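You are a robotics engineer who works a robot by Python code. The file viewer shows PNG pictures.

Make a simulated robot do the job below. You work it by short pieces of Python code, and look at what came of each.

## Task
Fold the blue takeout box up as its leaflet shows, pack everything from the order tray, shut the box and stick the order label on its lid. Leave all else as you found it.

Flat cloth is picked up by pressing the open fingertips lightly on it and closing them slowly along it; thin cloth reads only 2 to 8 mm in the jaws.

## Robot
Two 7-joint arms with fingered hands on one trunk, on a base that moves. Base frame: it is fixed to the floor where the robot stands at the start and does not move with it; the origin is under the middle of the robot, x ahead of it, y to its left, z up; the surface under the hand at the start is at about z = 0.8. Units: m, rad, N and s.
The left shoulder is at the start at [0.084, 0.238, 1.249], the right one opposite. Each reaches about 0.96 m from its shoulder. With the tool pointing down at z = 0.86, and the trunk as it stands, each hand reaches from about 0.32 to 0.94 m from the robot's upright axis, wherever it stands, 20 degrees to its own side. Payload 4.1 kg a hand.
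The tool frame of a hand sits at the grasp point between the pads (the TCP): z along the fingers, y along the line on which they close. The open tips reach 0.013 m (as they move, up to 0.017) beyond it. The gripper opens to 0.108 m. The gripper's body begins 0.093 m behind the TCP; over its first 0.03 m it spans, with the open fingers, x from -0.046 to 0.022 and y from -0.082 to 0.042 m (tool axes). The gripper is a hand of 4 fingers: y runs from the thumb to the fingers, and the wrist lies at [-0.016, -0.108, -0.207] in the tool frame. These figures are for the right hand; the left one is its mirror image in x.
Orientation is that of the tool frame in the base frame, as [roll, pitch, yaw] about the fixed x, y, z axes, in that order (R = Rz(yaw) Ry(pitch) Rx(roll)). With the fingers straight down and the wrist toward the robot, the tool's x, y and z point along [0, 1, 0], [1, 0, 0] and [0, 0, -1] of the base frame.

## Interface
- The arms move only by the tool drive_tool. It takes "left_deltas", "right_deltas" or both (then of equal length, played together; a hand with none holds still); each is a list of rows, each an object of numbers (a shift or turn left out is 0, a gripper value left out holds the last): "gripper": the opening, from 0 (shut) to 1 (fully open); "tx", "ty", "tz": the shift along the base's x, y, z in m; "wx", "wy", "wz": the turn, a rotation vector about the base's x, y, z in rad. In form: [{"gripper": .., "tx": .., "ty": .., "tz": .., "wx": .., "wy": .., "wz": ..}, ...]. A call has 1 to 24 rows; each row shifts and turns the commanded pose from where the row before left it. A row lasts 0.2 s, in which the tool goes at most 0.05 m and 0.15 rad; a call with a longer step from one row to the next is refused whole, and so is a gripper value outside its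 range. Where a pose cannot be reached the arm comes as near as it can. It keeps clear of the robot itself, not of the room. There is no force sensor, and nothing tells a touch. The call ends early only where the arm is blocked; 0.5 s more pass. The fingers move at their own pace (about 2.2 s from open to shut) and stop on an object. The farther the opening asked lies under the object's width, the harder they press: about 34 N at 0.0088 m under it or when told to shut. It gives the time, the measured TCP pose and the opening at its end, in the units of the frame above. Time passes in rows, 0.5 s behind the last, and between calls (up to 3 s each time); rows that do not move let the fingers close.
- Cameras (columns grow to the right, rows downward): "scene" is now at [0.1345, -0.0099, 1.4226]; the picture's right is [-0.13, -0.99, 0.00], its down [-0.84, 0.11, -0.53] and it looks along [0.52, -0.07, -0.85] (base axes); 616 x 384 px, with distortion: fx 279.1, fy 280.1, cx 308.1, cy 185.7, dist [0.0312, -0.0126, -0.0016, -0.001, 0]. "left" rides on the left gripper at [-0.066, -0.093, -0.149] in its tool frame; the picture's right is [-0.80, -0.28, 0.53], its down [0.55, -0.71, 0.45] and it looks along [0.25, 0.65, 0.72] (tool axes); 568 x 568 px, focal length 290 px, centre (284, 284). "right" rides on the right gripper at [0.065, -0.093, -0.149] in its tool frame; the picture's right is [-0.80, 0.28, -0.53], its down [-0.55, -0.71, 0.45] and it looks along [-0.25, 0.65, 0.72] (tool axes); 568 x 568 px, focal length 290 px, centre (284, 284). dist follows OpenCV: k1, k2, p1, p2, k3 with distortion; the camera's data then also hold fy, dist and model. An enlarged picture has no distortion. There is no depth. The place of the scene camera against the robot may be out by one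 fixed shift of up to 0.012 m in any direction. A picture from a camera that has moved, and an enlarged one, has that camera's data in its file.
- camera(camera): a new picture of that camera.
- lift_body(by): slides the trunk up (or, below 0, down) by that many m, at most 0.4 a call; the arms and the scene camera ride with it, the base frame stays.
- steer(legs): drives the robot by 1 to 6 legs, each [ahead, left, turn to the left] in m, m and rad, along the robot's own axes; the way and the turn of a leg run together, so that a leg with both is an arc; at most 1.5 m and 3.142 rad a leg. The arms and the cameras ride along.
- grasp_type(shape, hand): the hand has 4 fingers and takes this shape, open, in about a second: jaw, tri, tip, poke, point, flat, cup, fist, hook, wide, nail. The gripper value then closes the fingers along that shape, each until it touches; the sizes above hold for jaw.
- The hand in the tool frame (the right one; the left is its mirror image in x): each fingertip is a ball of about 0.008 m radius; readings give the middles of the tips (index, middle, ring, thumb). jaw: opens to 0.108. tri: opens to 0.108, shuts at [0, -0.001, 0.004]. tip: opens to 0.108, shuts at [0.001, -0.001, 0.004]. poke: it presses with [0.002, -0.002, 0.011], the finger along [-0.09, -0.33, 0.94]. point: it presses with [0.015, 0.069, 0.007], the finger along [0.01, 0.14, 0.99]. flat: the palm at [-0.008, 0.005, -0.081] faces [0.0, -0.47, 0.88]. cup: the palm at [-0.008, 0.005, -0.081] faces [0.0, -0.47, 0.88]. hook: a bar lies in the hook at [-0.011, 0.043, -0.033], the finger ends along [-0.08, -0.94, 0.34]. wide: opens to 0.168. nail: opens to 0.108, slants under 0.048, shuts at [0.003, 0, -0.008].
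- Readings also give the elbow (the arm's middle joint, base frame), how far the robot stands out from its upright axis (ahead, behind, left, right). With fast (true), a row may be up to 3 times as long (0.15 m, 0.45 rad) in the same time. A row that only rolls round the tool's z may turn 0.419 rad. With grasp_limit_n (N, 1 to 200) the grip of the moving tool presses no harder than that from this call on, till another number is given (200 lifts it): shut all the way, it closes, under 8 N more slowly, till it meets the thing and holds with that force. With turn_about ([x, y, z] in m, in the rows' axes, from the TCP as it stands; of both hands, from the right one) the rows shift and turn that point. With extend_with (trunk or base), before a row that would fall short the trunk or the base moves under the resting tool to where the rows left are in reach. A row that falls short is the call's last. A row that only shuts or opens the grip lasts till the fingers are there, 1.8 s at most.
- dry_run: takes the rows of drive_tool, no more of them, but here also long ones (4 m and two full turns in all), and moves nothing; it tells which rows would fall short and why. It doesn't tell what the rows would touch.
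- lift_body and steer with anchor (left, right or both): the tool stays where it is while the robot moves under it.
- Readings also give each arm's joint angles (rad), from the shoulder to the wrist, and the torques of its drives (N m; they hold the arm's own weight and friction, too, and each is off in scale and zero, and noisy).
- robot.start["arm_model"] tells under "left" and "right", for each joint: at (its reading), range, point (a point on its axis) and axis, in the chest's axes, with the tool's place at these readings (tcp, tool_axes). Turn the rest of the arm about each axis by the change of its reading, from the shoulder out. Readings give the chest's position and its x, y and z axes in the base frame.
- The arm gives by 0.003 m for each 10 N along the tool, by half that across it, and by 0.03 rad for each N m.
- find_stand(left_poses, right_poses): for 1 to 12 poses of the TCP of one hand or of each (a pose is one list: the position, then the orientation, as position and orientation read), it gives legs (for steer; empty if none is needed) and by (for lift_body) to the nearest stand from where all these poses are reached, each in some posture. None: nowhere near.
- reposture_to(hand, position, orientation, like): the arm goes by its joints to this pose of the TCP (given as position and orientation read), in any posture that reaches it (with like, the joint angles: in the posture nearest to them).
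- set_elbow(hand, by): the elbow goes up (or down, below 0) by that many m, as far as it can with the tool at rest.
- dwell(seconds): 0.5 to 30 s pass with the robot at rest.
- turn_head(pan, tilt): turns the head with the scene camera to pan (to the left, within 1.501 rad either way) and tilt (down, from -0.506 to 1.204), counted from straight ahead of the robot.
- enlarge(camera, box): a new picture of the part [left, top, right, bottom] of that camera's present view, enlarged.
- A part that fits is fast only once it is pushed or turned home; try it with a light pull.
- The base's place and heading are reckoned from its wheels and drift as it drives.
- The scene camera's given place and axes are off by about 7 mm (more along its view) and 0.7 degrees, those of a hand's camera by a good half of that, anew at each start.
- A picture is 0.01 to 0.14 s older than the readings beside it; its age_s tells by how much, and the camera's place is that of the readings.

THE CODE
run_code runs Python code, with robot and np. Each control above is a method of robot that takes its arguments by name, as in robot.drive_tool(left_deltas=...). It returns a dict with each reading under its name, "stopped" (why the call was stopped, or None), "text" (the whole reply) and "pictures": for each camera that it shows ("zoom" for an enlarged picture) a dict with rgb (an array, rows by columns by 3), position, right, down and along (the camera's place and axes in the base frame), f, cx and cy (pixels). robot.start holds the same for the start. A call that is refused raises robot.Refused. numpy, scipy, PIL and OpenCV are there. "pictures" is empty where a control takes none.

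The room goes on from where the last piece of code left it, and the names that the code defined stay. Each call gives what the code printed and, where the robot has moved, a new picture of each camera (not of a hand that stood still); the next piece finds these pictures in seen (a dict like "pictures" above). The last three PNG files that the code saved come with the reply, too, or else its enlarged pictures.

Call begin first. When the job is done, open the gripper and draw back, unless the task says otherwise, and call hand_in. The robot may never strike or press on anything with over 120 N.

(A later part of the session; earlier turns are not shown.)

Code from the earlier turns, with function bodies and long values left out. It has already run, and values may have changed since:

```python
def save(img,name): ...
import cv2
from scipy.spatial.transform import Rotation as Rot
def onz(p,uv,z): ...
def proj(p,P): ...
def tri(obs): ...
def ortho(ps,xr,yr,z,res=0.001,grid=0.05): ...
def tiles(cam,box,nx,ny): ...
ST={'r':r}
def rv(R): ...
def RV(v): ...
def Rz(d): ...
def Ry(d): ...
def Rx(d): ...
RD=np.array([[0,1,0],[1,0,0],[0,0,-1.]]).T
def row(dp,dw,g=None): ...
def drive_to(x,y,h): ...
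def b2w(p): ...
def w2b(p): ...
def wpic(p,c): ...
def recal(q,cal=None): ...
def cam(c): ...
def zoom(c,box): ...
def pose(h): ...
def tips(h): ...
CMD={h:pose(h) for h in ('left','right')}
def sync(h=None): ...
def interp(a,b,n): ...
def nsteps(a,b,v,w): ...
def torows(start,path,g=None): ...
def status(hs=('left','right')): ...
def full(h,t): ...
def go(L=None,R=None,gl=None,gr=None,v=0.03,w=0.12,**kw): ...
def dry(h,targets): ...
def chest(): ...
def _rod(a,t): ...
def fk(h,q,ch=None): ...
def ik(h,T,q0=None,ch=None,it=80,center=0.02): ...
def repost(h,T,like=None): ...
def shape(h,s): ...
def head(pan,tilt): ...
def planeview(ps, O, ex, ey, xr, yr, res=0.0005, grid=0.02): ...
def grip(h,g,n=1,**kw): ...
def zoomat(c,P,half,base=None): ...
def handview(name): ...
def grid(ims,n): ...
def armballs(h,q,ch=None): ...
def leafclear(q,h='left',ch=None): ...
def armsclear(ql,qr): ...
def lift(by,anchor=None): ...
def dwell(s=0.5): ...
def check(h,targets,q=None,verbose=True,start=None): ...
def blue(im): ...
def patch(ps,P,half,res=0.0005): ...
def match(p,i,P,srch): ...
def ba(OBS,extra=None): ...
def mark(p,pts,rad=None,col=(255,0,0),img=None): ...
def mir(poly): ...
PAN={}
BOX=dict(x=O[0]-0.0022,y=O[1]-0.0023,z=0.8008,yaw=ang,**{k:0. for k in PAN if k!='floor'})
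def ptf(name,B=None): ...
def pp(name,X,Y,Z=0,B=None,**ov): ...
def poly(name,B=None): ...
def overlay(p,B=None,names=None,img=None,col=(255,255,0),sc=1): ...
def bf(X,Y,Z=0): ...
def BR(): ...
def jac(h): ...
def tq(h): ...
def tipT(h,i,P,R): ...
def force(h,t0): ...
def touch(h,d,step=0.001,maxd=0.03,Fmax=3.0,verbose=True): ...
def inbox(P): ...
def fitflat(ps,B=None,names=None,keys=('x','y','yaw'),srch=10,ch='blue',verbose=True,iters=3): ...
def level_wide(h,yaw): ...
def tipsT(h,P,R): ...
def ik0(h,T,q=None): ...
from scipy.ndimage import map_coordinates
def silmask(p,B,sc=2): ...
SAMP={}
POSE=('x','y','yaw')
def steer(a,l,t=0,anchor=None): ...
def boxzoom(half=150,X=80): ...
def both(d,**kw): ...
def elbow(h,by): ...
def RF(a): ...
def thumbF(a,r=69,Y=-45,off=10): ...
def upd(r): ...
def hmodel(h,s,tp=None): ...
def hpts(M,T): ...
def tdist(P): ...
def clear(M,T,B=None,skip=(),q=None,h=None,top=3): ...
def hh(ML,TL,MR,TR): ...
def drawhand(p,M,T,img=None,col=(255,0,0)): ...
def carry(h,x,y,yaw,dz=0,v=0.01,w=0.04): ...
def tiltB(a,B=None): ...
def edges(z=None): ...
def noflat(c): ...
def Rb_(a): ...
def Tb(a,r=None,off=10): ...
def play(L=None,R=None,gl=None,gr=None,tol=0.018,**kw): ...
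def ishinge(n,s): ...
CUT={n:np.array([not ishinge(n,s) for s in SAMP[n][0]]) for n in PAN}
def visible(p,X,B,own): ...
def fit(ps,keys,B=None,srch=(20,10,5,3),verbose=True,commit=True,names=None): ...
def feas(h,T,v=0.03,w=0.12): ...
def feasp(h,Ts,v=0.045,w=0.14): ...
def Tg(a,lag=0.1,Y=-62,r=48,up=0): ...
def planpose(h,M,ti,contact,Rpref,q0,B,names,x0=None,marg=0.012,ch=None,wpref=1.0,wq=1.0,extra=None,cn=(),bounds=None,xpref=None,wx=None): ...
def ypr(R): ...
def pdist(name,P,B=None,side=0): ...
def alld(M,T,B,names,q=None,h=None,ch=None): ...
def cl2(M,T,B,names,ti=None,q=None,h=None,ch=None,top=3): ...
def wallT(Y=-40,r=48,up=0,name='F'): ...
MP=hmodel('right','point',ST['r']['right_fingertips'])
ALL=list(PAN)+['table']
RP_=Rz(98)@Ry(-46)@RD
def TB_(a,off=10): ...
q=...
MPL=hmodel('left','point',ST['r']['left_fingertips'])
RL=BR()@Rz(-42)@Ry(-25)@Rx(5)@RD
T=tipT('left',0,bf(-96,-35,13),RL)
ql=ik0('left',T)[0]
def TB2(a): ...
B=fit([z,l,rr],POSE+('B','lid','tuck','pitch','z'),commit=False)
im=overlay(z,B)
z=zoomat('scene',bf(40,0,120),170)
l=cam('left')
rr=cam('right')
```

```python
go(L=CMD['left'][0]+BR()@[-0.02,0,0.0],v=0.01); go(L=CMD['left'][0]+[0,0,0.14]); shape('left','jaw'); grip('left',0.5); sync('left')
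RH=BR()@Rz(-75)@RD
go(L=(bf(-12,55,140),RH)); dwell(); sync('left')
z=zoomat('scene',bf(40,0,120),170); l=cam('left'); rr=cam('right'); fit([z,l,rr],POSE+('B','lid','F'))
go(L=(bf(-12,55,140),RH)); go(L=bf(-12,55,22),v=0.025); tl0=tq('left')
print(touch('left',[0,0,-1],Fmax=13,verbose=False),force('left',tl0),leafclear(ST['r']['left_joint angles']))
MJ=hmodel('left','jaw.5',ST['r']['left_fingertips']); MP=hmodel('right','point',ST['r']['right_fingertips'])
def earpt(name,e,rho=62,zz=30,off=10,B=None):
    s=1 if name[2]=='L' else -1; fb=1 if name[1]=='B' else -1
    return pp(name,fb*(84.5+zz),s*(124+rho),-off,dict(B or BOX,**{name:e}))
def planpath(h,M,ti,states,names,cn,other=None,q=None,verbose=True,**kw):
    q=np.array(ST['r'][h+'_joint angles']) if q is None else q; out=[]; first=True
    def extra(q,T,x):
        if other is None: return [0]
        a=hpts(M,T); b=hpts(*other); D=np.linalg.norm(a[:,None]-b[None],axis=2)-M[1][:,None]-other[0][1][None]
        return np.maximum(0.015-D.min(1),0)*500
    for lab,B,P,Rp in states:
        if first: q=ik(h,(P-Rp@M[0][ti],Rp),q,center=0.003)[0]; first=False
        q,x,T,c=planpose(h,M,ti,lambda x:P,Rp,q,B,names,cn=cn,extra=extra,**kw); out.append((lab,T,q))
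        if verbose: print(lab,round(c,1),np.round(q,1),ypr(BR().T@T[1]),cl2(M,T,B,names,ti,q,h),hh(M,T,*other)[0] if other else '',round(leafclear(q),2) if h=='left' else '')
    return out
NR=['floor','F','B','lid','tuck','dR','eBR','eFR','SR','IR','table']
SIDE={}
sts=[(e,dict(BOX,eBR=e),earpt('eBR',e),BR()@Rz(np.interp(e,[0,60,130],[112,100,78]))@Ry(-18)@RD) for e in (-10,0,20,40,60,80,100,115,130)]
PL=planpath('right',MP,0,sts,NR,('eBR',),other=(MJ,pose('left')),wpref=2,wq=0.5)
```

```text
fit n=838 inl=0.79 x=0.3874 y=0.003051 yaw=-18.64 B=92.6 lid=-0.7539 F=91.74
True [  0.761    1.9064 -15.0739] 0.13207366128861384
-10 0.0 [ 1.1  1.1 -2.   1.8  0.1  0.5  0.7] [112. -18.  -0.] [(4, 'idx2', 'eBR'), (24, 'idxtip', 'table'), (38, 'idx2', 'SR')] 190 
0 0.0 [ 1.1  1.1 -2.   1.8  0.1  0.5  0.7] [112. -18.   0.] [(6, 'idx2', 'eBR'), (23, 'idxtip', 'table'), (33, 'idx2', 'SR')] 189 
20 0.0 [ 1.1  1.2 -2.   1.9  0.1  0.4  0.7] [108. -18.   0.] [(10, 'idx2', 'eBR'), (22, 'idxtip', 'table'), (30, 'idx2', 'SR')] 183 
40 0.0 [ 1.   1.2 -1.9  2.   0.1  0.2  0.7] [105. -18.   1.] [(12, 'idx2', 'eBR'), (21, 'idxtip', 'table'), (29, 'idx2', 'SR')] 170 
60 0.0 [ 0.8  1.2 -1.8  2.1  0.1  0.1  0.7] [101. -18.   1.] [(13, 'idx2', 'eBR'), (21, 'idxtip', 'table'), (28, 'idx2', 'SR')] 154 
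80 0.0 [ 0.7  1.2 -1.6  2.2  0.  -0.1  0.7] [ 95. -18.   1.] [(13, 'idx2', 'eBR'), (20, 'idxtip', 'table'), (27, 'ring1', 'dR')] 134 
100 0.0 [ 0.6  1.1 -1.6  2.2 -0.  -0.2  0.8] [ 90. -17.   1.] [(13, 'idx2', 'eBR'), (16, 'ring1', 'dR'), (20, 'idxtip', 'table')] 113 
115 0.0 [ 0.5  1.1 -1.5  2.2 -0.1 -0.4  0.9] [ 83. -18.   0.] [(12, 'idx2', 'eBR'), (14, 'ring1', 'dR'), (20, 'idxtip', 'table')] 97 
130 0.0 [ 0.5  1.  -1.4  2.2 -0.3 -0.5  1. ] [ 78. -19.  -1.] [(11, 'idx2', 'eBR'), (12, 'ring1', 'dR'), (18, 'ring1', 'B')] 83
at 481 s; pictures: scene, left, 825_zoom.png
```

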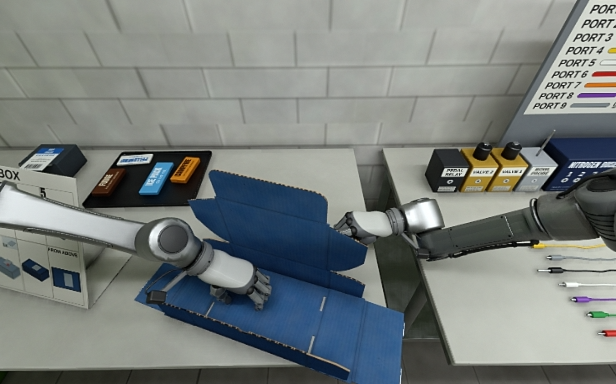

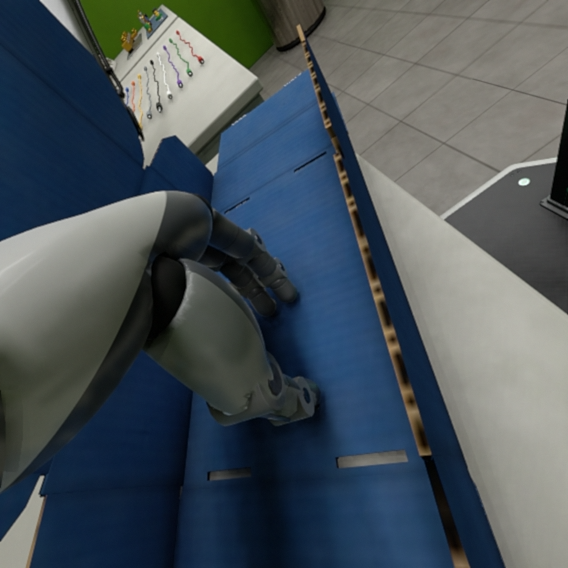

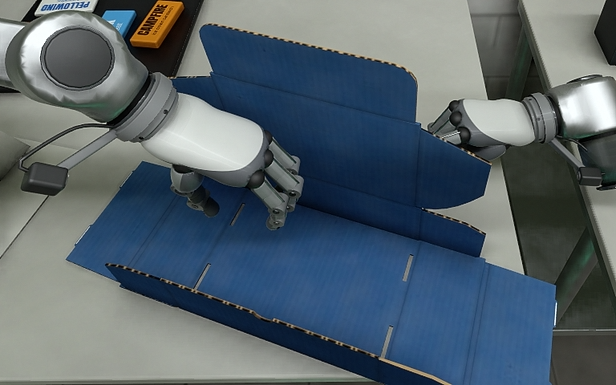

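```python
from scipy.spatial.transform import Slerp
def oriat(PL,lab):
    L=np.array([p[0] for p in PL],float); return Slerp(L,Rot.from_matrix([p[1][1] for p in PL]))(np.clip(lab,L[0],L[-1])).as_matrix()
def sweepclear(h,M,Ts,B=None,ti=None,start=None,names=None):
    a=start or CMD[h]; worst=(999,)
    for T in Ts:
        T=full(h,T)
        for S in interp(a,T,nsteps(a,T,0.008,0.08)):
            worst=min(worst,cl2(M,S,B or BOX,names or ALL,ti,top=1)[0])
        a=T
    return worst
def earT(h,name,PL,e,**kw): return tipT(h,0,earpt(name,e,**kw),oriat(PL,e))
T1=earT('right','eBR',PL,-14,zz=26); Tm=(T1[0]+BR()@[0.02,-0.01,0.03],T1[1])
print(sweepclear('right',MP,[Tm,T1]))
go(R=Tm); sync('right'); go(R=T1,v=0.015)
play(R=[earT('right','eBR',PL,e,zz=26) for e in np.arange(-10,91,4)]); dwell()
BOX['eBR']=88; z=zoomat('scene',bf(20,-60,60),110); l=cam('left'); rr=cam('right'); fit([z,l,rr],POSE+('B','eBR')); im=overlay(z)
save(np.hstack([im,overlay(rr)[100:485]]),'a.png')
```

```text
(15, 'idxtip', 'eBR')
fit n=641 inl=0.83 x=0.3877 y=0.004017 yaw=-18.69 B=90.87 eBR=88.16
at 491 s; pictures: scene, right, a.png
```

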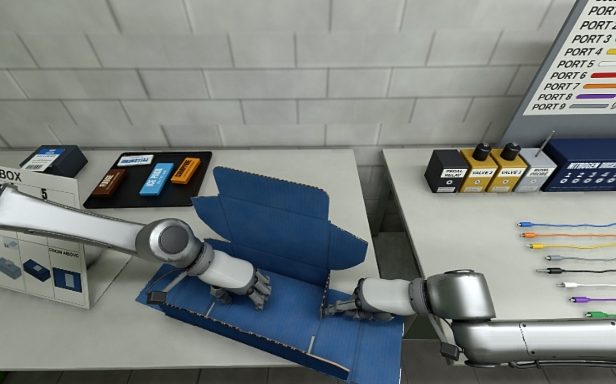

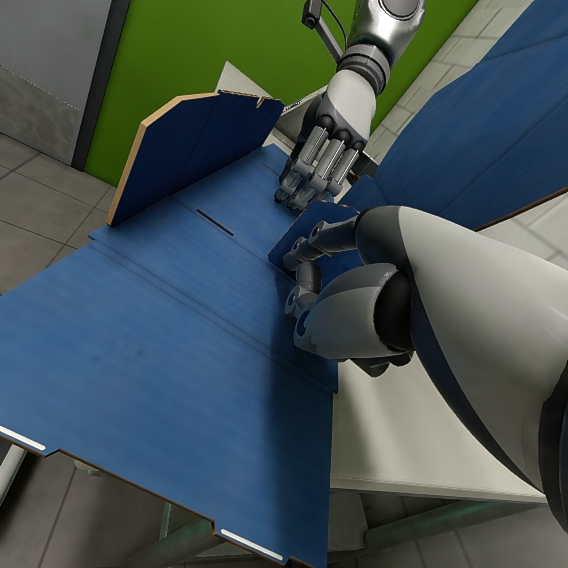

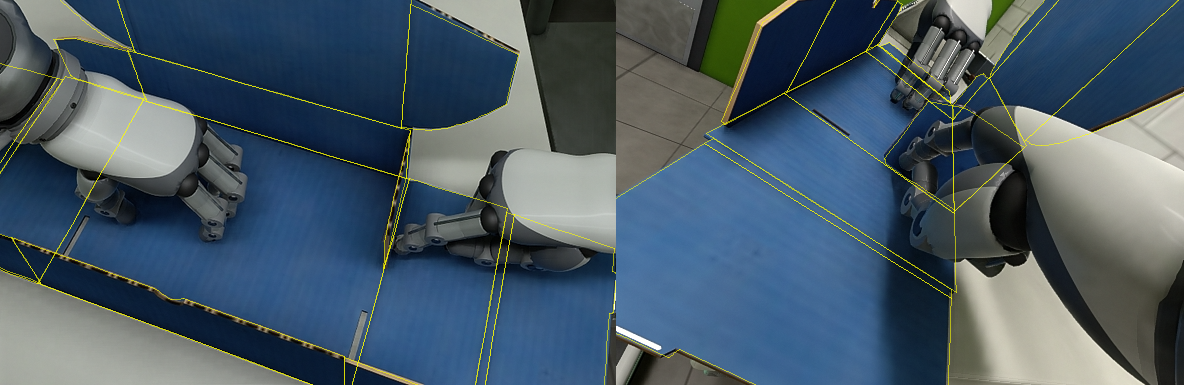

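```python
play(R=[earT('right','eBR',PL,e,zz=26) for e in np.arange(94,126.1,4)]); dwell()
BOX['eBR']=124; z=zoomat('scene',bf(20,-60,60),110); l=cam('left'); fit([z,l],POSE+('B','eBR'))
play(R=[earT('right','eBR',PL,e,zz=26) for e in np.arange(122,65,-5)]); dwell()
BOX['eBR']=85; z=zoomat('scene',bf(20,-60,60),110); l=cam('left'); rr=cam('right'); fit([z,l,rr],POSE+('B','eBR','F')); save(overlay(z),'a.png')
sts=[(e,dict(BOX,eFR=e),earpt('eFR',e,zz=26),BR()@Rz(np.interp(e,[0,60,130],[60,78,100]))@Ry(-15)@RD) for e in (-12,0,20,40,60,80,100,115,130)]
PL=planpath('right',MP,0,sts,NR,('eFR',),other=(MJ,pose('left')),wpref=2,wq=0.5)
T1=earT('right','eFR',PL,-14,zz=26); Tm=(T1[0]+BR()@[-0.01,-0.02,0.09],T1[1]); Tu=(CMD['right'][0]+BR()@[-0.02,-0.03,0.09],CMD['right'][1])
print(sweepclear('right',MP,[Tu,Tm,T1]),feasp('right',[Tu,Tm,T1]+[earT('right','eFR',PL,e,zz=26) for e in (30,60,90,128)]))
```

```text
fit n=408 inl=0.92 x=0.3874 y=0.00295 yaw=-18.67 B=85.71 eBR=128.1
fit n=636 inl=0.84 x=0.388 y=0.004798 yaw=-18.62 B=85.4 eBR=85.13 F=91.73
-12 0.1 [-0.4  0.9 -1.2  2.3 -1.  -0.5  1.2] [ 60. -23.   0.] [(4, 'idx2', 'eFR'), (34, 'ring2', 'IR'), (36, 'idx2', 'SR')] 197 
0 0.0 [-0.3  1.  -1.2  2.3 -1.  -0.6  1.2] [ 60. -22.   1.] [(6, 'idx2', 'eFR'), (28, 'ring2', 'IR'), (29, 'idx2', 'SR')] 195 
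20 0.0 [-0.2  1.1 -1.2  2.3 -0.8 -0.5  1.2] [ 66. -22.   1.] [(9, 'idx2', 'eFR'), (19, 'idxtip', 'table'), (25, 'idx2', 'SR')] 187 
40 0.0 [ 0.   1.1 -1.3  2.3 -0.7 -0.4  1.2] [ 72. -20.   0.] [(11, 'idx2', 'eFR'), (18, 'idxtip', 'table'), (24, 'th2', 'IR')] 174 
60 0.0 [ 0.2  1.1 -1.4  2.3 -0.5 -0.4  1.1] [ 77. -19.  -0.] [(13, 'idx2', 'eFR'), (17, 'idxtip', 'table'), (25, 'idx2', 'SR')] 156 
80 0.0 [ 0.4  1.1 -1.5  2.3 -0.3 -0.4  1. ] [ 84. -17.  -0.] [(13, 'idx2', 'eFR'), (17, 'idxtip', 'table'), (25, 'idx2', 'SR')] 136 
100 0.0 [ 0.6  1.1 -1.6  2.3 -0.2 -0.4  0.9] [ 90. -16.  -0.] [(13, 'idx2', 'eFR'), (17, 'idxtip', 'table'), (20, 'idx2', 'eBR')] 114 
115 0.1 [ 0.4  1.  -1.5  2.2 -0.3 -0.4  0.9] [ 85. -20.   1.] [(12, 'idx2', 'eFR'), (12, 'ring1', 'eBR'), (17, 'idxtip', 'table')] 100 
130 0.7 [ 0.3  0.9 -1.6  2.2 -0.7 -0.7  1.3] [ 68. -23.   1.] [(8, 'idx2', 'eFR'), (12, 'ring1', 'eBR'), (17, 'idxtip', 'table')] 86 
(14, 'idxtip', 'eFR') of 20: right hand would fall short: row 7, 8 (row 7: joint 3, 4 at its end (1 is at the shoulder); short by 0.018 m and 0.087 rad; another posture of the arm reaches the last po
at 497 s; pictures: scene, right, a.png
```

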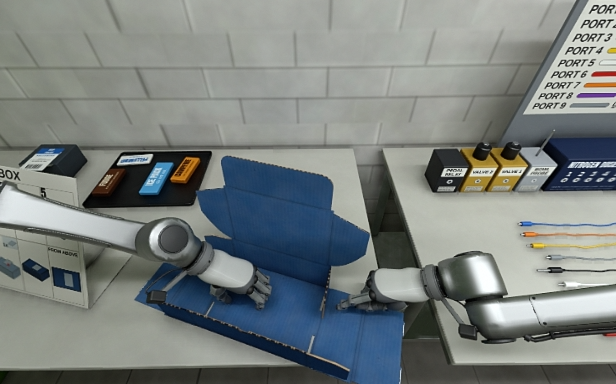

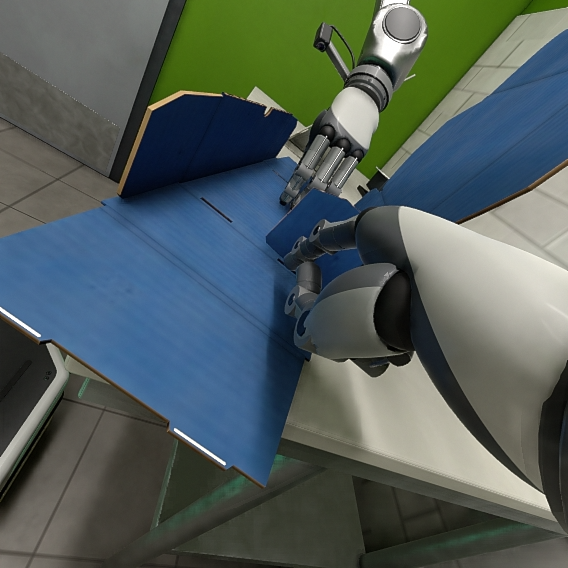

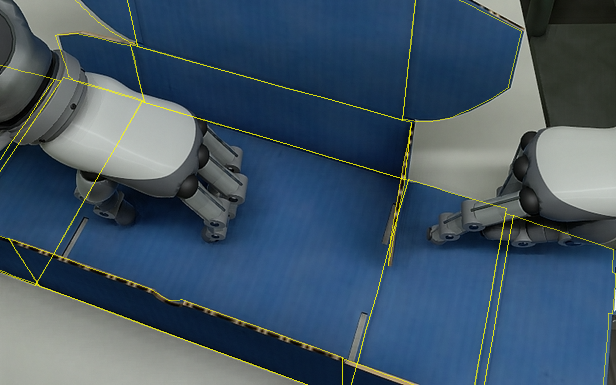

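```python
go(R=Tu); steer(-0.1,0,0,anchor='left'); dwell(); status(); print(force('left',tl0),inbox(tips('left'))[:,2])
z=zoomat('scene',bf(20,-30,60),130); l=cam('left'); rr=cam('right'); fit([z,l,rr],POSE+('B','eBR','F'))
sts=[(e,dict(BOX,eFR=e),earpt('eFR',e,zz=26),BR()@Rz(np.interp(e,[0,60,130],[62,78,80]))@Ry(-18)@RD) for e in (-12,0,30,60,90,110,131)]
PL=planpath('right',MP,0,sts,NR,('eFR',),other=(MJ,pose('left')),wpref=2,wq=0.5)
T1=earT('right','eFR',PL,-14,zz=26); Tm=(T1[0]+BR()@[-0.01,-0.02,0.09],T1[1])
print(sweepclear('right',MP,[Tm,T1]),feasp('right',[Tm,T1]+[earT('right','eFR',PL,e,zz=26) for e in (30,60,90,128)]))
```

```text
base [-0.1292 -0.0845] -0.015
left p [0.3933 0.0576 0.816 ] err [-0.3 -1.4  7.2] rot [-0.4  0.1  0.1] gap 0.0527 elb [0.25 0.4  1.21] q [1.196, 0.993, -1.824, 1.62, -0.799, 0.506, 1.705]
right p [ 0.2458 -0.2452  0.8984] err [ 0.1  0.9 -0.6] rot [-0.1  0.   0. ] gap 0.1038 elb [ 0.11 -0.67  1.24] q [0.977, 1.435, -1.834, 2.419, 0.386, -0.024, 0.45]
[1.4401 1.9742 3.6688] [11.6777 10.8386 15.3218 11.447 ]
fit n=760 inl=0.86 x=0.3881 y=0.005108 yaw=-18.77 B=85.12 eBR=86.09 F=91.73
-12 0.0 [-0.1  0.9 -1.1  2.3 -0.6 -0.6  1. ] [ 61. -22.  -1.] [(4, 'idx2', 'eFR'), (35, 'ring2', 'IR'), (36, 'idx2', 'SR')] 198 
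0 0.0 [-0.   1.  -1.2  2.3 -0.5 -0.6  1. ] [ 62. -21.   0.] [(6, 'idx2', 'eFR'), (29, 'idx2', 'SR'), (29, 'ring2', 'IR')] 196 
30 0.0 [ 0.1  1.1 -1.2  2.3 -0.3 -0.5  0.9] [ 69. -20.  -1.] [(10, 'idx2', 'eFR'), (18, 'idxtip', 'table'), (25, 'idx2', 'SR')] 182 
60 0.0 [ 0.3  1.1 -1.2  2.2 -0.1 -0.4  0.8] [ 76. -20.  -1.] [(13, 'idx2', 'eFR'), (17, 'idxtip', 'table'), (24, 'th2', 'IR')] 158 
90 0.0 [ 0.4  1.  -1.3  2.2  0.  -0.4  0.8] [ 78. -19.  -0.] [(13, 'idx2', 'eFR'), (17, 'idxtip', 'table'), (24, 'idx2', 'SR')] 126 
110 0.0 [ 0.5  1.  -1.4  2.2  0.  -0.4  0.8] [ 79. -18.  -0.] [(12, 'idx2', 'eFR'), (17, 'idxtip', 'table'), (21, 'ring1', 'eBR')] 106 
131 0.1 [ 0.4  0.9 -1.4  2.2 -0.2 -0.7  1. ] [ 69. -18.  -2.] [(7, 'idx2', 'eFR'), (12, 'ring1', 'eBR'), (17, 'idxtip', 'table')] 86 
(14, 'idxtip', 'eFR') of 14: right hand would fall short: row 5 (row 5: joint 3, 4 at its end (1 is at the shoulder); short by 0.003 m and 0.035 rad; another posture of the arm reaches the last pose;
at 502 s; pictures: scene, right, left, 895_zoom.png
```

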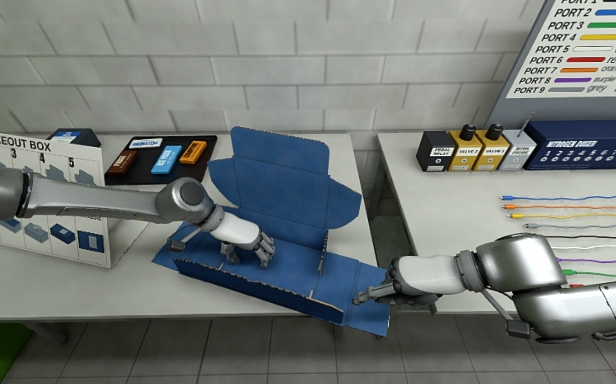

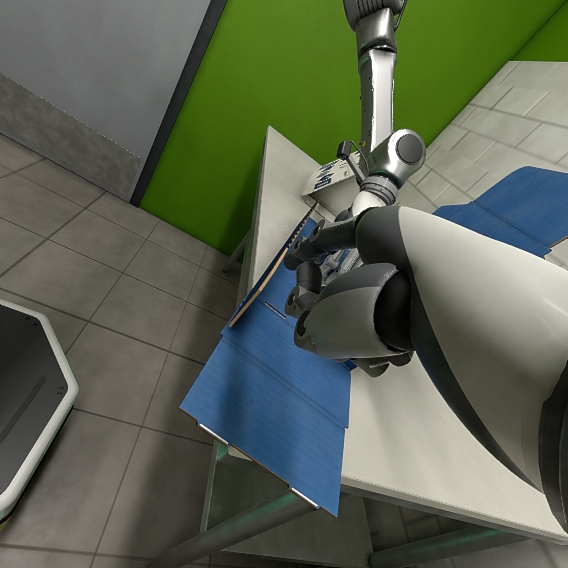

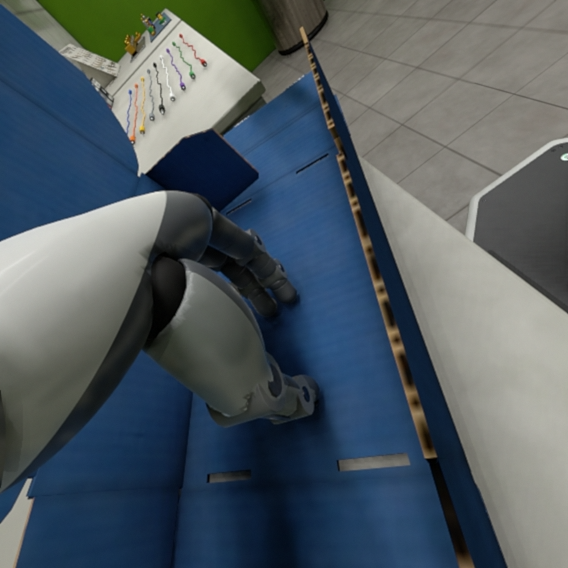

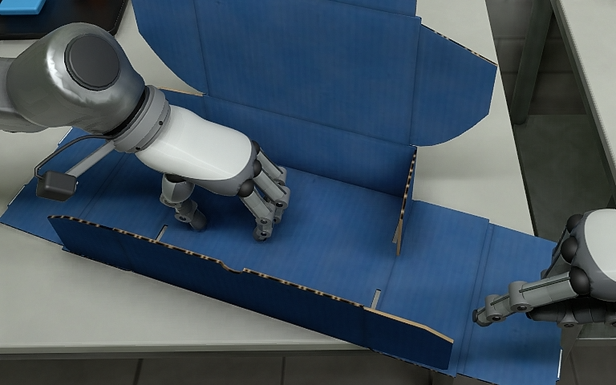

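```python
def repress(h,F=13):
    k=h[0].upper(); go(**{k:CMD[h][0]+[0,0,0.012]}); dwell(); sync(h); t0=tq(h)
    ok=touch(h,[0,0,-1],step=0.0015,Fmax=F,verbose=False); print('press',ok,np.round(force(h,t0),1),np.round(inbox(tips(h))[:,2],1))
repress('left')
Tm=(T1[0]+BR()@[0,-0.04,0.01],T1[1])
print(sweepclear('right',MP,[Tm,T1]))
go(R=Tm); sync('right'); go(R=T1,v=0.015)
play(R=[earT('right','eFR',PL,e,zz=26) for e in list(np.arange(-10,127,4))+[128]]); dwell()
BOX['eFR']=128; z=zoomat('scene',bf(20,-60,60),100); l=cam('left'); fit([z,l],POSE+('F','eFR')); im=overlay(z)
play(R=[earT('right','eFR',PL,e,zz=26) for e in np.arange(124,65,-5)]); dwell()
BOX['eFR']=87; z=zoomat('scene',bf(20,-60,60),100); l=cam('left'); rr=cam('right'); fit([z,l,rr],POSE+('B','eBR','F','eFR')); save(np.hstack([im,overlay(z)]),'a.png')
```

```text
press True [  2.8   0.7 -15. ] [10.7 10.1 14.7 12.1]
(12, 'idxtip', 'eFR')
fit n=348 inl=0.82 x=0.3881 y=0.004321 yaw=-18.63 F=88.55 eFR=128.3
fit n=711 inl=0.71 x=0.3887 y=0.003856 yaw=-18.68 B=85.71 eBR=86.51 F=86.67 eFR=95.91
at 524 s; pictures: scene, right, a.png
```

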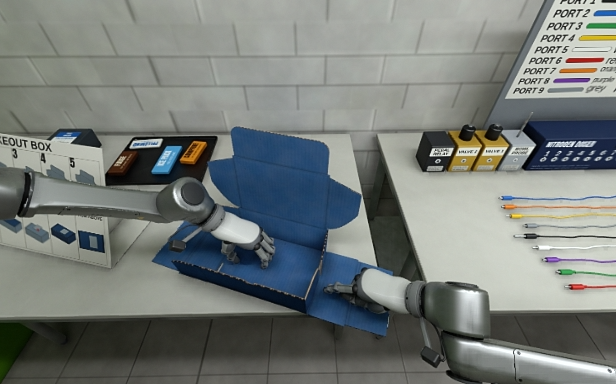

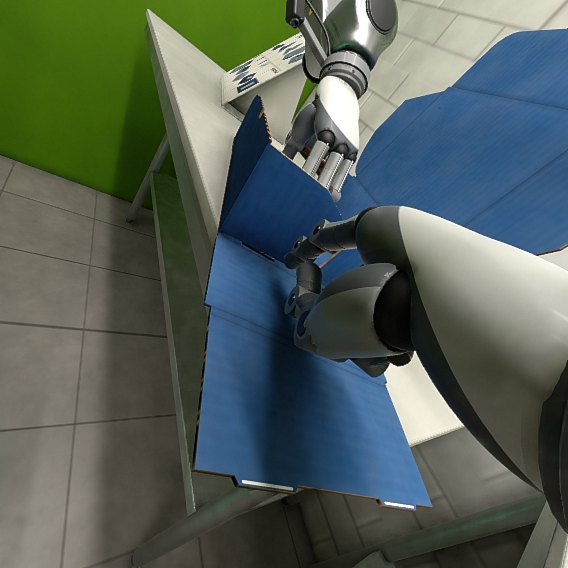

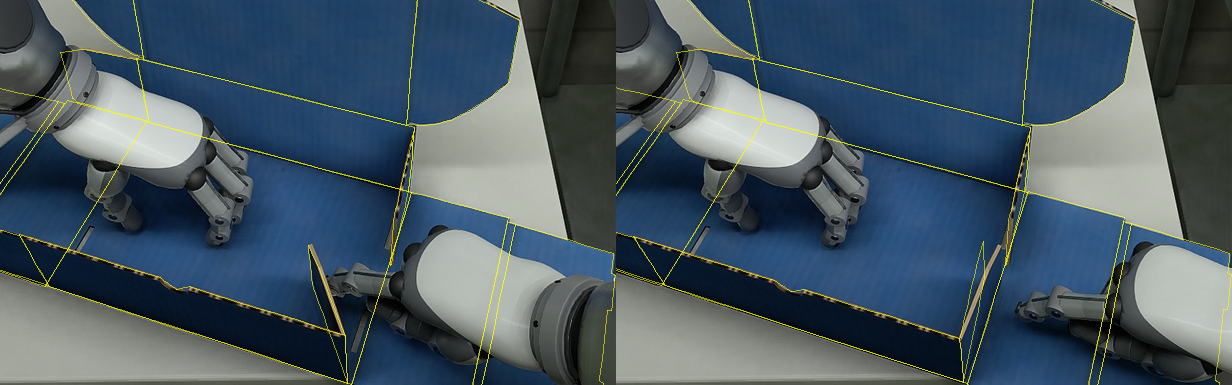

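```python
def brown(im):
    im=im.astype(np.float32); return np.clip((im[...,0]-im[...,2])/(im.sum(2)+30)-0.05,0,0.15)/0.15
def subtree(n): 
    out=[n]
    for k,v in PAN.items():
        if v[0]==n: out+=subtree(k)
    return out
def scan(ps,key,lo,hi,step=1.0,names=None,B=None,commit=True,verbose=True):
    if isinstance(ps,dict): ps=[ps]
    B=dict(B or BOX); BRN=[cv2.GaussianBlur(brown(p['rgb']),(0,0),1.2) for p in ps]; A=np.arange(lo,hi+1e-6,step); sc=[]
    for a in A:
        B[key]=a; s=0
        for n in names or [key]:
            R,t=ptf(n,B); S=SAMP[n][0][CUT[n]]+[0,0,-0.0008]; X=S@R.T+t
            for p,b in zip(ps,BRN):
                uv=proj(p,X); s+=(map_coordinates(b,[uv[:,1],uv[:,0]],order=1,mode='constant')*visible(p,X,B,n)).sum()
        sc.append(s)
    sc=np.array(sc); k=sc.argmax(); m=(sc>0.7*sc[k])&(np.abs(A-A[k])<6); a=float((A[m]*sc[m]).sum()/sc[m].sum()) if sc[k]>0 else float('nan')
    if verbose: print('scan',key,round(a,1),'score',round(sc[k],1),'2nd',round(sc[np.abs(A-A[k])>5].max(),1))
    if commit and sc[k]>0: BOX[key]=a
    return a
scan([z,l,rr],'F',75,100,0.5); scan([z,l,rr],'eFR',70,110); scan([z,l,rr],'eBR',70,110)
save(np.hstack([overlay(z),overlay(l)[:385]]),'a.png')
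```

```text
scan F 86.0 score 43.4 2nd 1.3
scan eFR 89.0 score 7.1 2nd 4.0
scan eBR 86.5 score 6.7 2nd 2.2
at 524 s; pictures: a.png
```

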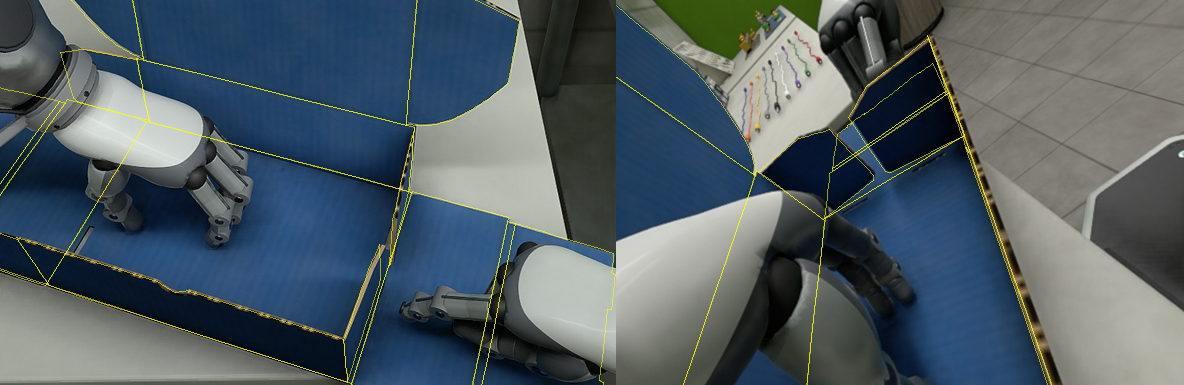

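```python
go(L=CMD['left'][0]+[-0.01,0,0.14],R=CMD['right'][0]+BR()@[0,-0.03,0.12],v=0.025)
go(L=([0.27,0.24,1.05],Rz(-60)@RD)); print(leafclear(ST['r']['left_joint angles']))
shape('right','jaw'); grip('right',0.35)
def wallT(Y=-40,r=48,up=0,h='right'):
    R,t=ptf('F'); return (pp('F',-84.5-r-up,Y,2.5),Rz(2 if h=='right' else -2)@R@Ry(-90)@RD)
steer(-0.04,0.04); dwell(); sync()
z=zoomat('scene',bf(20,0,60),150); l=cam('left'); rr=cam('right'); fit([z,l,rr],POSE+('B',))
MJ5=hmodel('right','jaw.5'); print(sweepclear('right',MJ5,[wallT(up=95),wallT()]))
go(R=wallT(up=95)); sync('right'); go(R=wallT(up=95)); go(R=wallT(),v=0.02)
grip('right',0.0,3,grasp_limit_n=20)
carry('right',0.385,-0.035,15); status(['right'])
grip('right',0.35,2); go(R=CMD['right'][0]+[0,0,0.1],v=0.02); dwell()
z=zoomat('scene',bf(20,0,60),150); l=cam('left'); rr=cam('right'); fit([z,l,rr],POSE+('B',),srch=(30,15,6,3)); scan([z,l,rr],'F',75,100,0.5); scan([z,l,rr],'eFR',70,110); scan([z,l,rr],'eBR',70,110); save(overlay(z),'a.png')
```

```text
0.2580981741068912
base [-0.1624 -0.0407] -0.008
fit n=1148 inl=0.82 x=0.3882 y=0.006061 yaw=-18.77 B=85.33
(23, 'thumbtip', 'F')
DRY: right hand would fall short: row 6, 7 (row 6: joint 3, 4 at its end (1 is at the shoulder); short by 0.016 m and 0.122 rad; another posture of the arm reaches the last pose; with extend_with the robot looks for a place from which the rows are in reach)
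right fingertips at the last pose, as now bent (base frame): [[0.232, -0.466, 0.942], [0.229, -0.485, 0.942], [0.228, -0.502, 0.946], [0.178, -0.471, 0.939]]
Traceback (most recent call last):
  File "code70", line 10, in <module>
    go(R=wallT(up=95)); sync('right'); go(R=wallT(up=95)); go(R=wallT(),v=0.02)
    ~~^^^^^^^^^^^^^^^^
  File "code11", line 62, in go
    return play(interp(CMD['left'],L,n) if L else None,interp(CMD['right'],R,n) if R else None,gl,gr,**kw)
  File "code48", line 11, in play
    if 'fall short' in d: print('DRY:',d[:600]); raise RuntimeError('would fall short; nothing moved in this call')
                                                 ^^^^^^^^^^^^^^^^^^^^^^^^^^^^^^^^^^^^^^^^^^^^^^^^^^^^^^^^^^^^^^^^^^
RuntimeError: would fall short; nothing moved in this call
at 534 s; pictures: scene, right, left, 956_zoom.png
```

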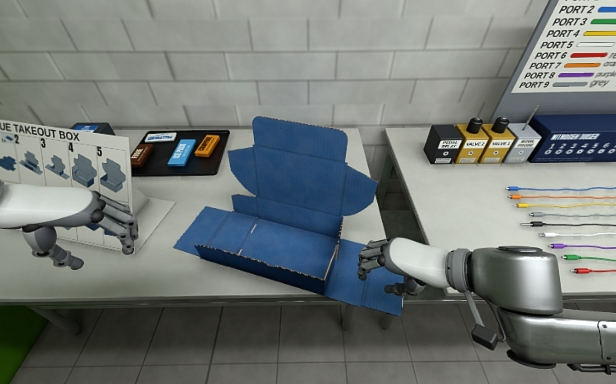

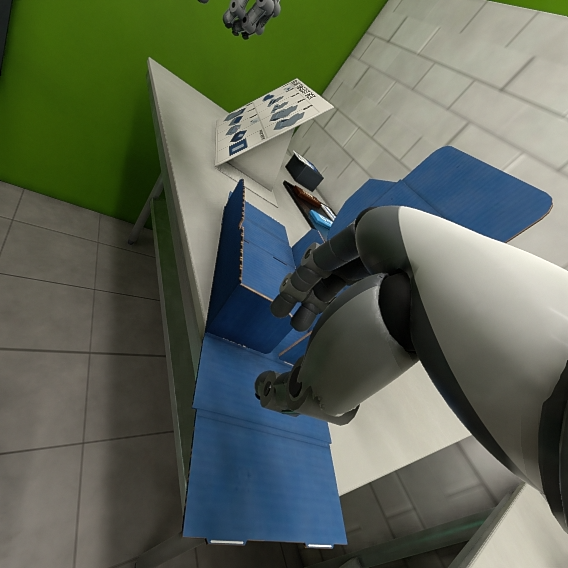

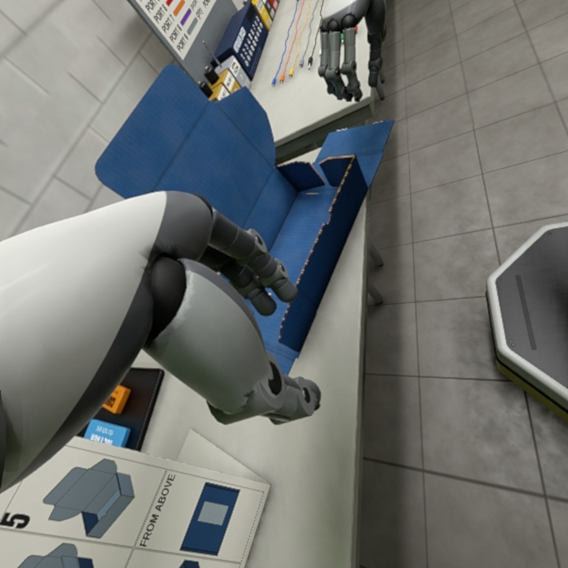

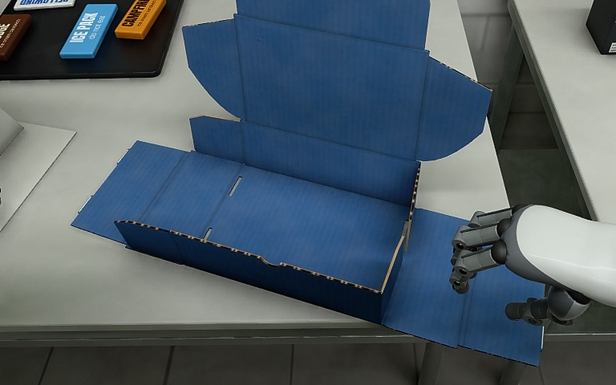

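```python
steer(-0.07,0); elbow('right',-0.12); dwell(); sync(); status()
z=zoomat('scene',bf(20,0,60),150); l=cam('left'); rr=cam('right'); fit([z,l,rr],POSE+('B',))
Tv=(CMD['right'][0]+[0,0,0.03],CMD['right'][1])
print(sweepclear('right',MJ5,[wallT(up=95),wallT()]))
go(R=wallT(up=95)); sync('right'); go(R=wallT(up=95)); go(R=wallT(),v=0.02)
grip('right',0.0,3,grasp_limit_n=20)
carry('right',0.385,-0.035,15); status(['right'])
grip('right',0.35,2); go(R=CMD['right'][0]+[0,0,0.1],v=0.02); dwell()
z=zoomat('scene',bf(20,0,60),150); l=cam('left'); rr=cam('right'); fit([z,l,rr],POSE+('B',),srch=(30,15,6,3)); scan([z,l,rr],'F',75,100,0.5); scan([z,l,rr],'eFR',70,110); scan([z,l,rr],'eBR',70,110); save(overlay(z),'a.png')
```

```text
base [-0.2353 -0.0465] -0.003
left p [0.1609 0.2813 1.0495] err [0. 0. 0.] rot [0. 0. 0.] gap 0.0534 elb [-0.14  0.56  1.37] q [1.559, 1.948, -1.915, 2.231, -0.977, 0.621, 2.246]
right p [ 0.1679 -0.1826  0.9268] err [0. 0. 0.] rot [0. 0. 0.] gap 0.0384 elb [-0.05 -0.64  1.15] q [0.447, 1.321, -1.211, 2.519, 0.108, -0.464, 0.82]
fit n=1048 inl=0.88 x=0.3878 y=0.004283 yaw=-18.77 B=85.19
(23, 'thumbtip', 'F')
right p [ 0.3126 -0.0965  0.847 ] err [-0.3 -0.8 -1.9] rot [-0.2 -0.3  0.1] gap 0.0001 elb [ 0.19 -0.45  1.2 ] q [1.295, 0.771, -1.941, 2.117, 0.192, -1.105, 1.909]
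fit n=992 inl=0.89 x=0.3872 y=-0.04201 yaw=10.89 B=85.03
scan F 86.5 score 15.5 2nd 0.5
scan eFR 107.6 score 0.6 2nd 0.6
scan eBR 73.4 score 0.5 2nd 0.4
at 551 s; pictures: scene, right, left, a.png
```

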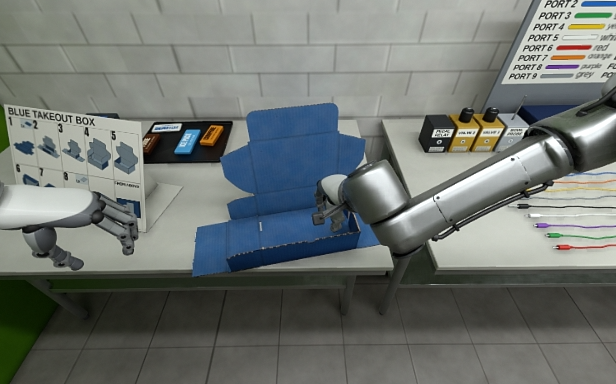

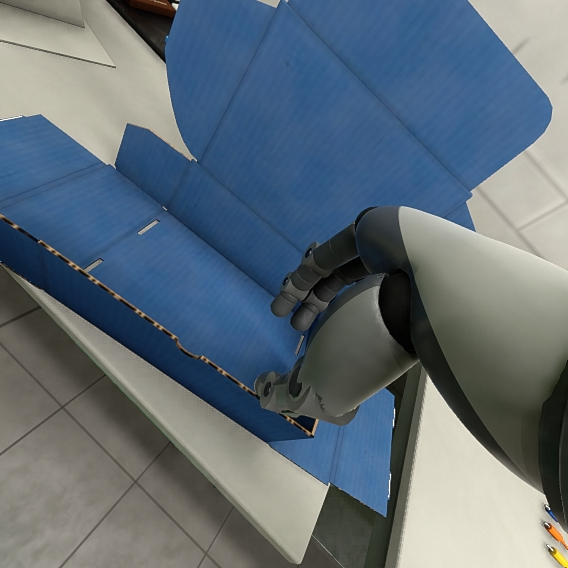

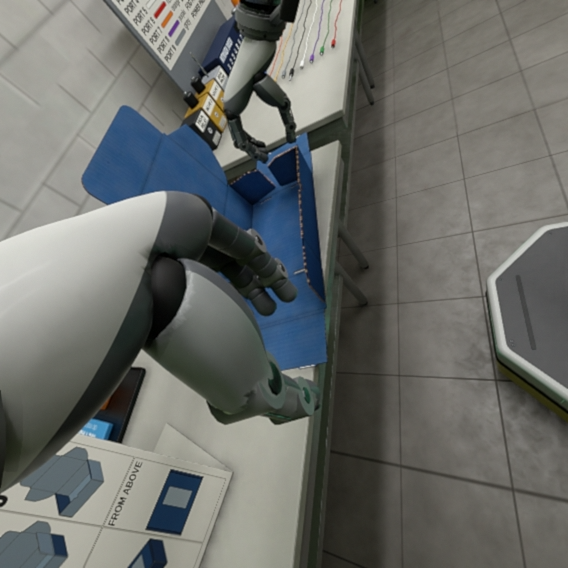

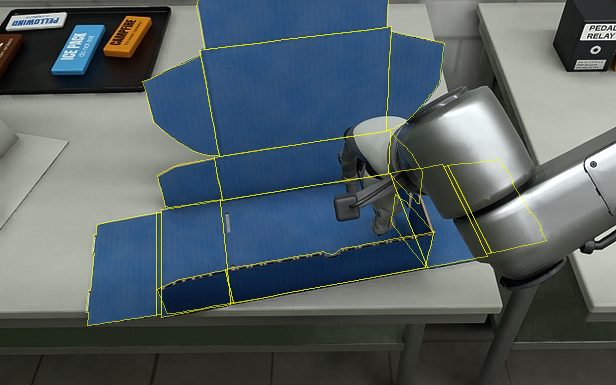

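```python
BOX.update(eFR=89,eBR=86.5)
_scan=scan
def scan(ps,key,lo,hi,step=1.0,names=None,B=None,commit=True,verbose=True,minscore=2.5):
    import io,contextlib
    buf=io.StringIO()
    with contextlib.redirect_stdout(buf): a=_scan(ps,key,lo,hi,step,names,B,False,True)
    t=buf.getvalue().strip(); sc=float(t.split()[4])
    if commit and sc>=minscore: BOX[key]=a
    print(t,'' if sc>=minscore else '(ignored)'); return a
grip('right',0.5); RH=BR()@Rz(72)@RD
TH=(bf(-12,-38,15),RH); MJR=hmodel('right','jaw.5',ST['r']['right_fingertips'])
print(sweepclear('right',MJR,[(bf(-12,-38,130),RH),(bf(-12,-38,25),RH)]))
go(R=(bf(-12,-38,130),RH)); shape('left','point'); steer(0.06,0); dwell(); sync()
z=zoomat('scene',bf(20,0,60),150); l=cam('left'); rr=cam('right'); fit([z,l,rr],POSE+('B',))
RH=BR()@Rz(72)@RD; go(R=(bf(-12,-38,130),RH)); go(R=bf(-12,-38,22),v=0.025); t0=tq('right')
print(touch('right',[0,0,-1],step=0.0015,Fmax=13,verbose=False),force('right',t0),inbox(tips('right'))[:,2]); status()
MPL=hmodel('left','point',ST['r']['left_fingertips']); NL=['floor','F','B','lid','tuck','dL','eBL','eFL','SL','IL','table']
sts=[(e,dict(BOX,eBL=e),earpt('eBL',e,zz=26),BR()@Rz(-np.interp(e,[0,60,130],[108,98,78]))@Ry(-15)@RD) for e in (-14,0,30,60,90,110,131)]
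PL=planpath('left',MPL,0,sts,NL,('eBL',),other=(MJR,pose('right')),wpref=2,wq=0.5)
```

```text
(13, 'midtip', 'floor')
base [-0.1741 -0.042 ] -0.007
fit n=987 inl=0.88 x=0.387 y=-0.04118 yaw=10.88 B=82.21
True [  1.9628   2.6154 -15.3711] [12.1479 12.9603 16.363  13.5356]
left p [0.2214 0.2809 1.0485] err [-0.3 -1.4  0.4] rot [0. 0. 0.] gap 0.1035 elb [-0.08  0.56  1.37] q [1.569, 1.944, -1.939, 2.231, -0.983, 0.609, 2.241]
right p [ 0.384  -0.0795  0.8168] err [1.7 1.3 7.5] rot [ 0.3 -0.  -0.2] gap 0.0543 elb [ 0.27 -0.41  1.26] q [1.508, 0.691, -2.215, 1.754, 0.532, 0.028, 0.852]
-14 707.7 [ 1.   0.8 -1.7  0.7 -0.2  1.2  1. ] [-106.  -15.    1.] [(0, 'idx2', 'eBL'), (15, 'idxtip', 'table'), (37, 'idx2', 'SL')] 179 -0.02
0 664.9 [ 1.   0.8 -1.7  0.7 -0.3  1.2  1.2] [-97. -14. -13.] [(4, 'idx2', 'eBL'), (17, 'idxtip', 'table'), (30, 'idx2', 'SL')] 177 -0.02
30 665.1 [ 1.   0.8 -1.8  0.8 -0.2  1.3  1.5] [-86. -10. -31.] [(11, 'idx2', 'eBL'), (18, 'ring2', 'table'), (29, 'idx2', 'SL')] 163 -0.02
60 20.4 [ 1.2  0.5 -2.4  0.4  0.1  1.6  1.1] [-118.   -7.  -26.] [(8, 'idx1', 'dL'), (10, 'idx2', 'eBL'), (25, 'idxtip', 'table')] 139 0.04
90 41.0 [ 1.1  0.5 -2.4  0.4  0.3  1.7  1.3] [-106.  -15.  -35.] [(6, 'idx1', 'dL'), (9, 'idx2', 'eBL'), (14, 'ring2', 'table')] 108 0.04
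110 8.9 [ 1.3  0.6 -2.4  0.9  0.1  1.4  2.8] [-72.  49. -80.] [(5, 'idx2', 'eBL'), (11, 'th1', 'dL'), (12, 'idx1', 'B')] 87 0.05
131 1.4 [ 1.3  0.9 -2.2  1.4  0.4  0.7  1.6] [-62.  -3. -42.] [(8, 'idx2', 'eBL'), (12, 'palm', 'dL'), (17, 'ring1', 'SL')] 68 0.05
at 566 s; pictures: scene, right, left, 993_zoom.png
```

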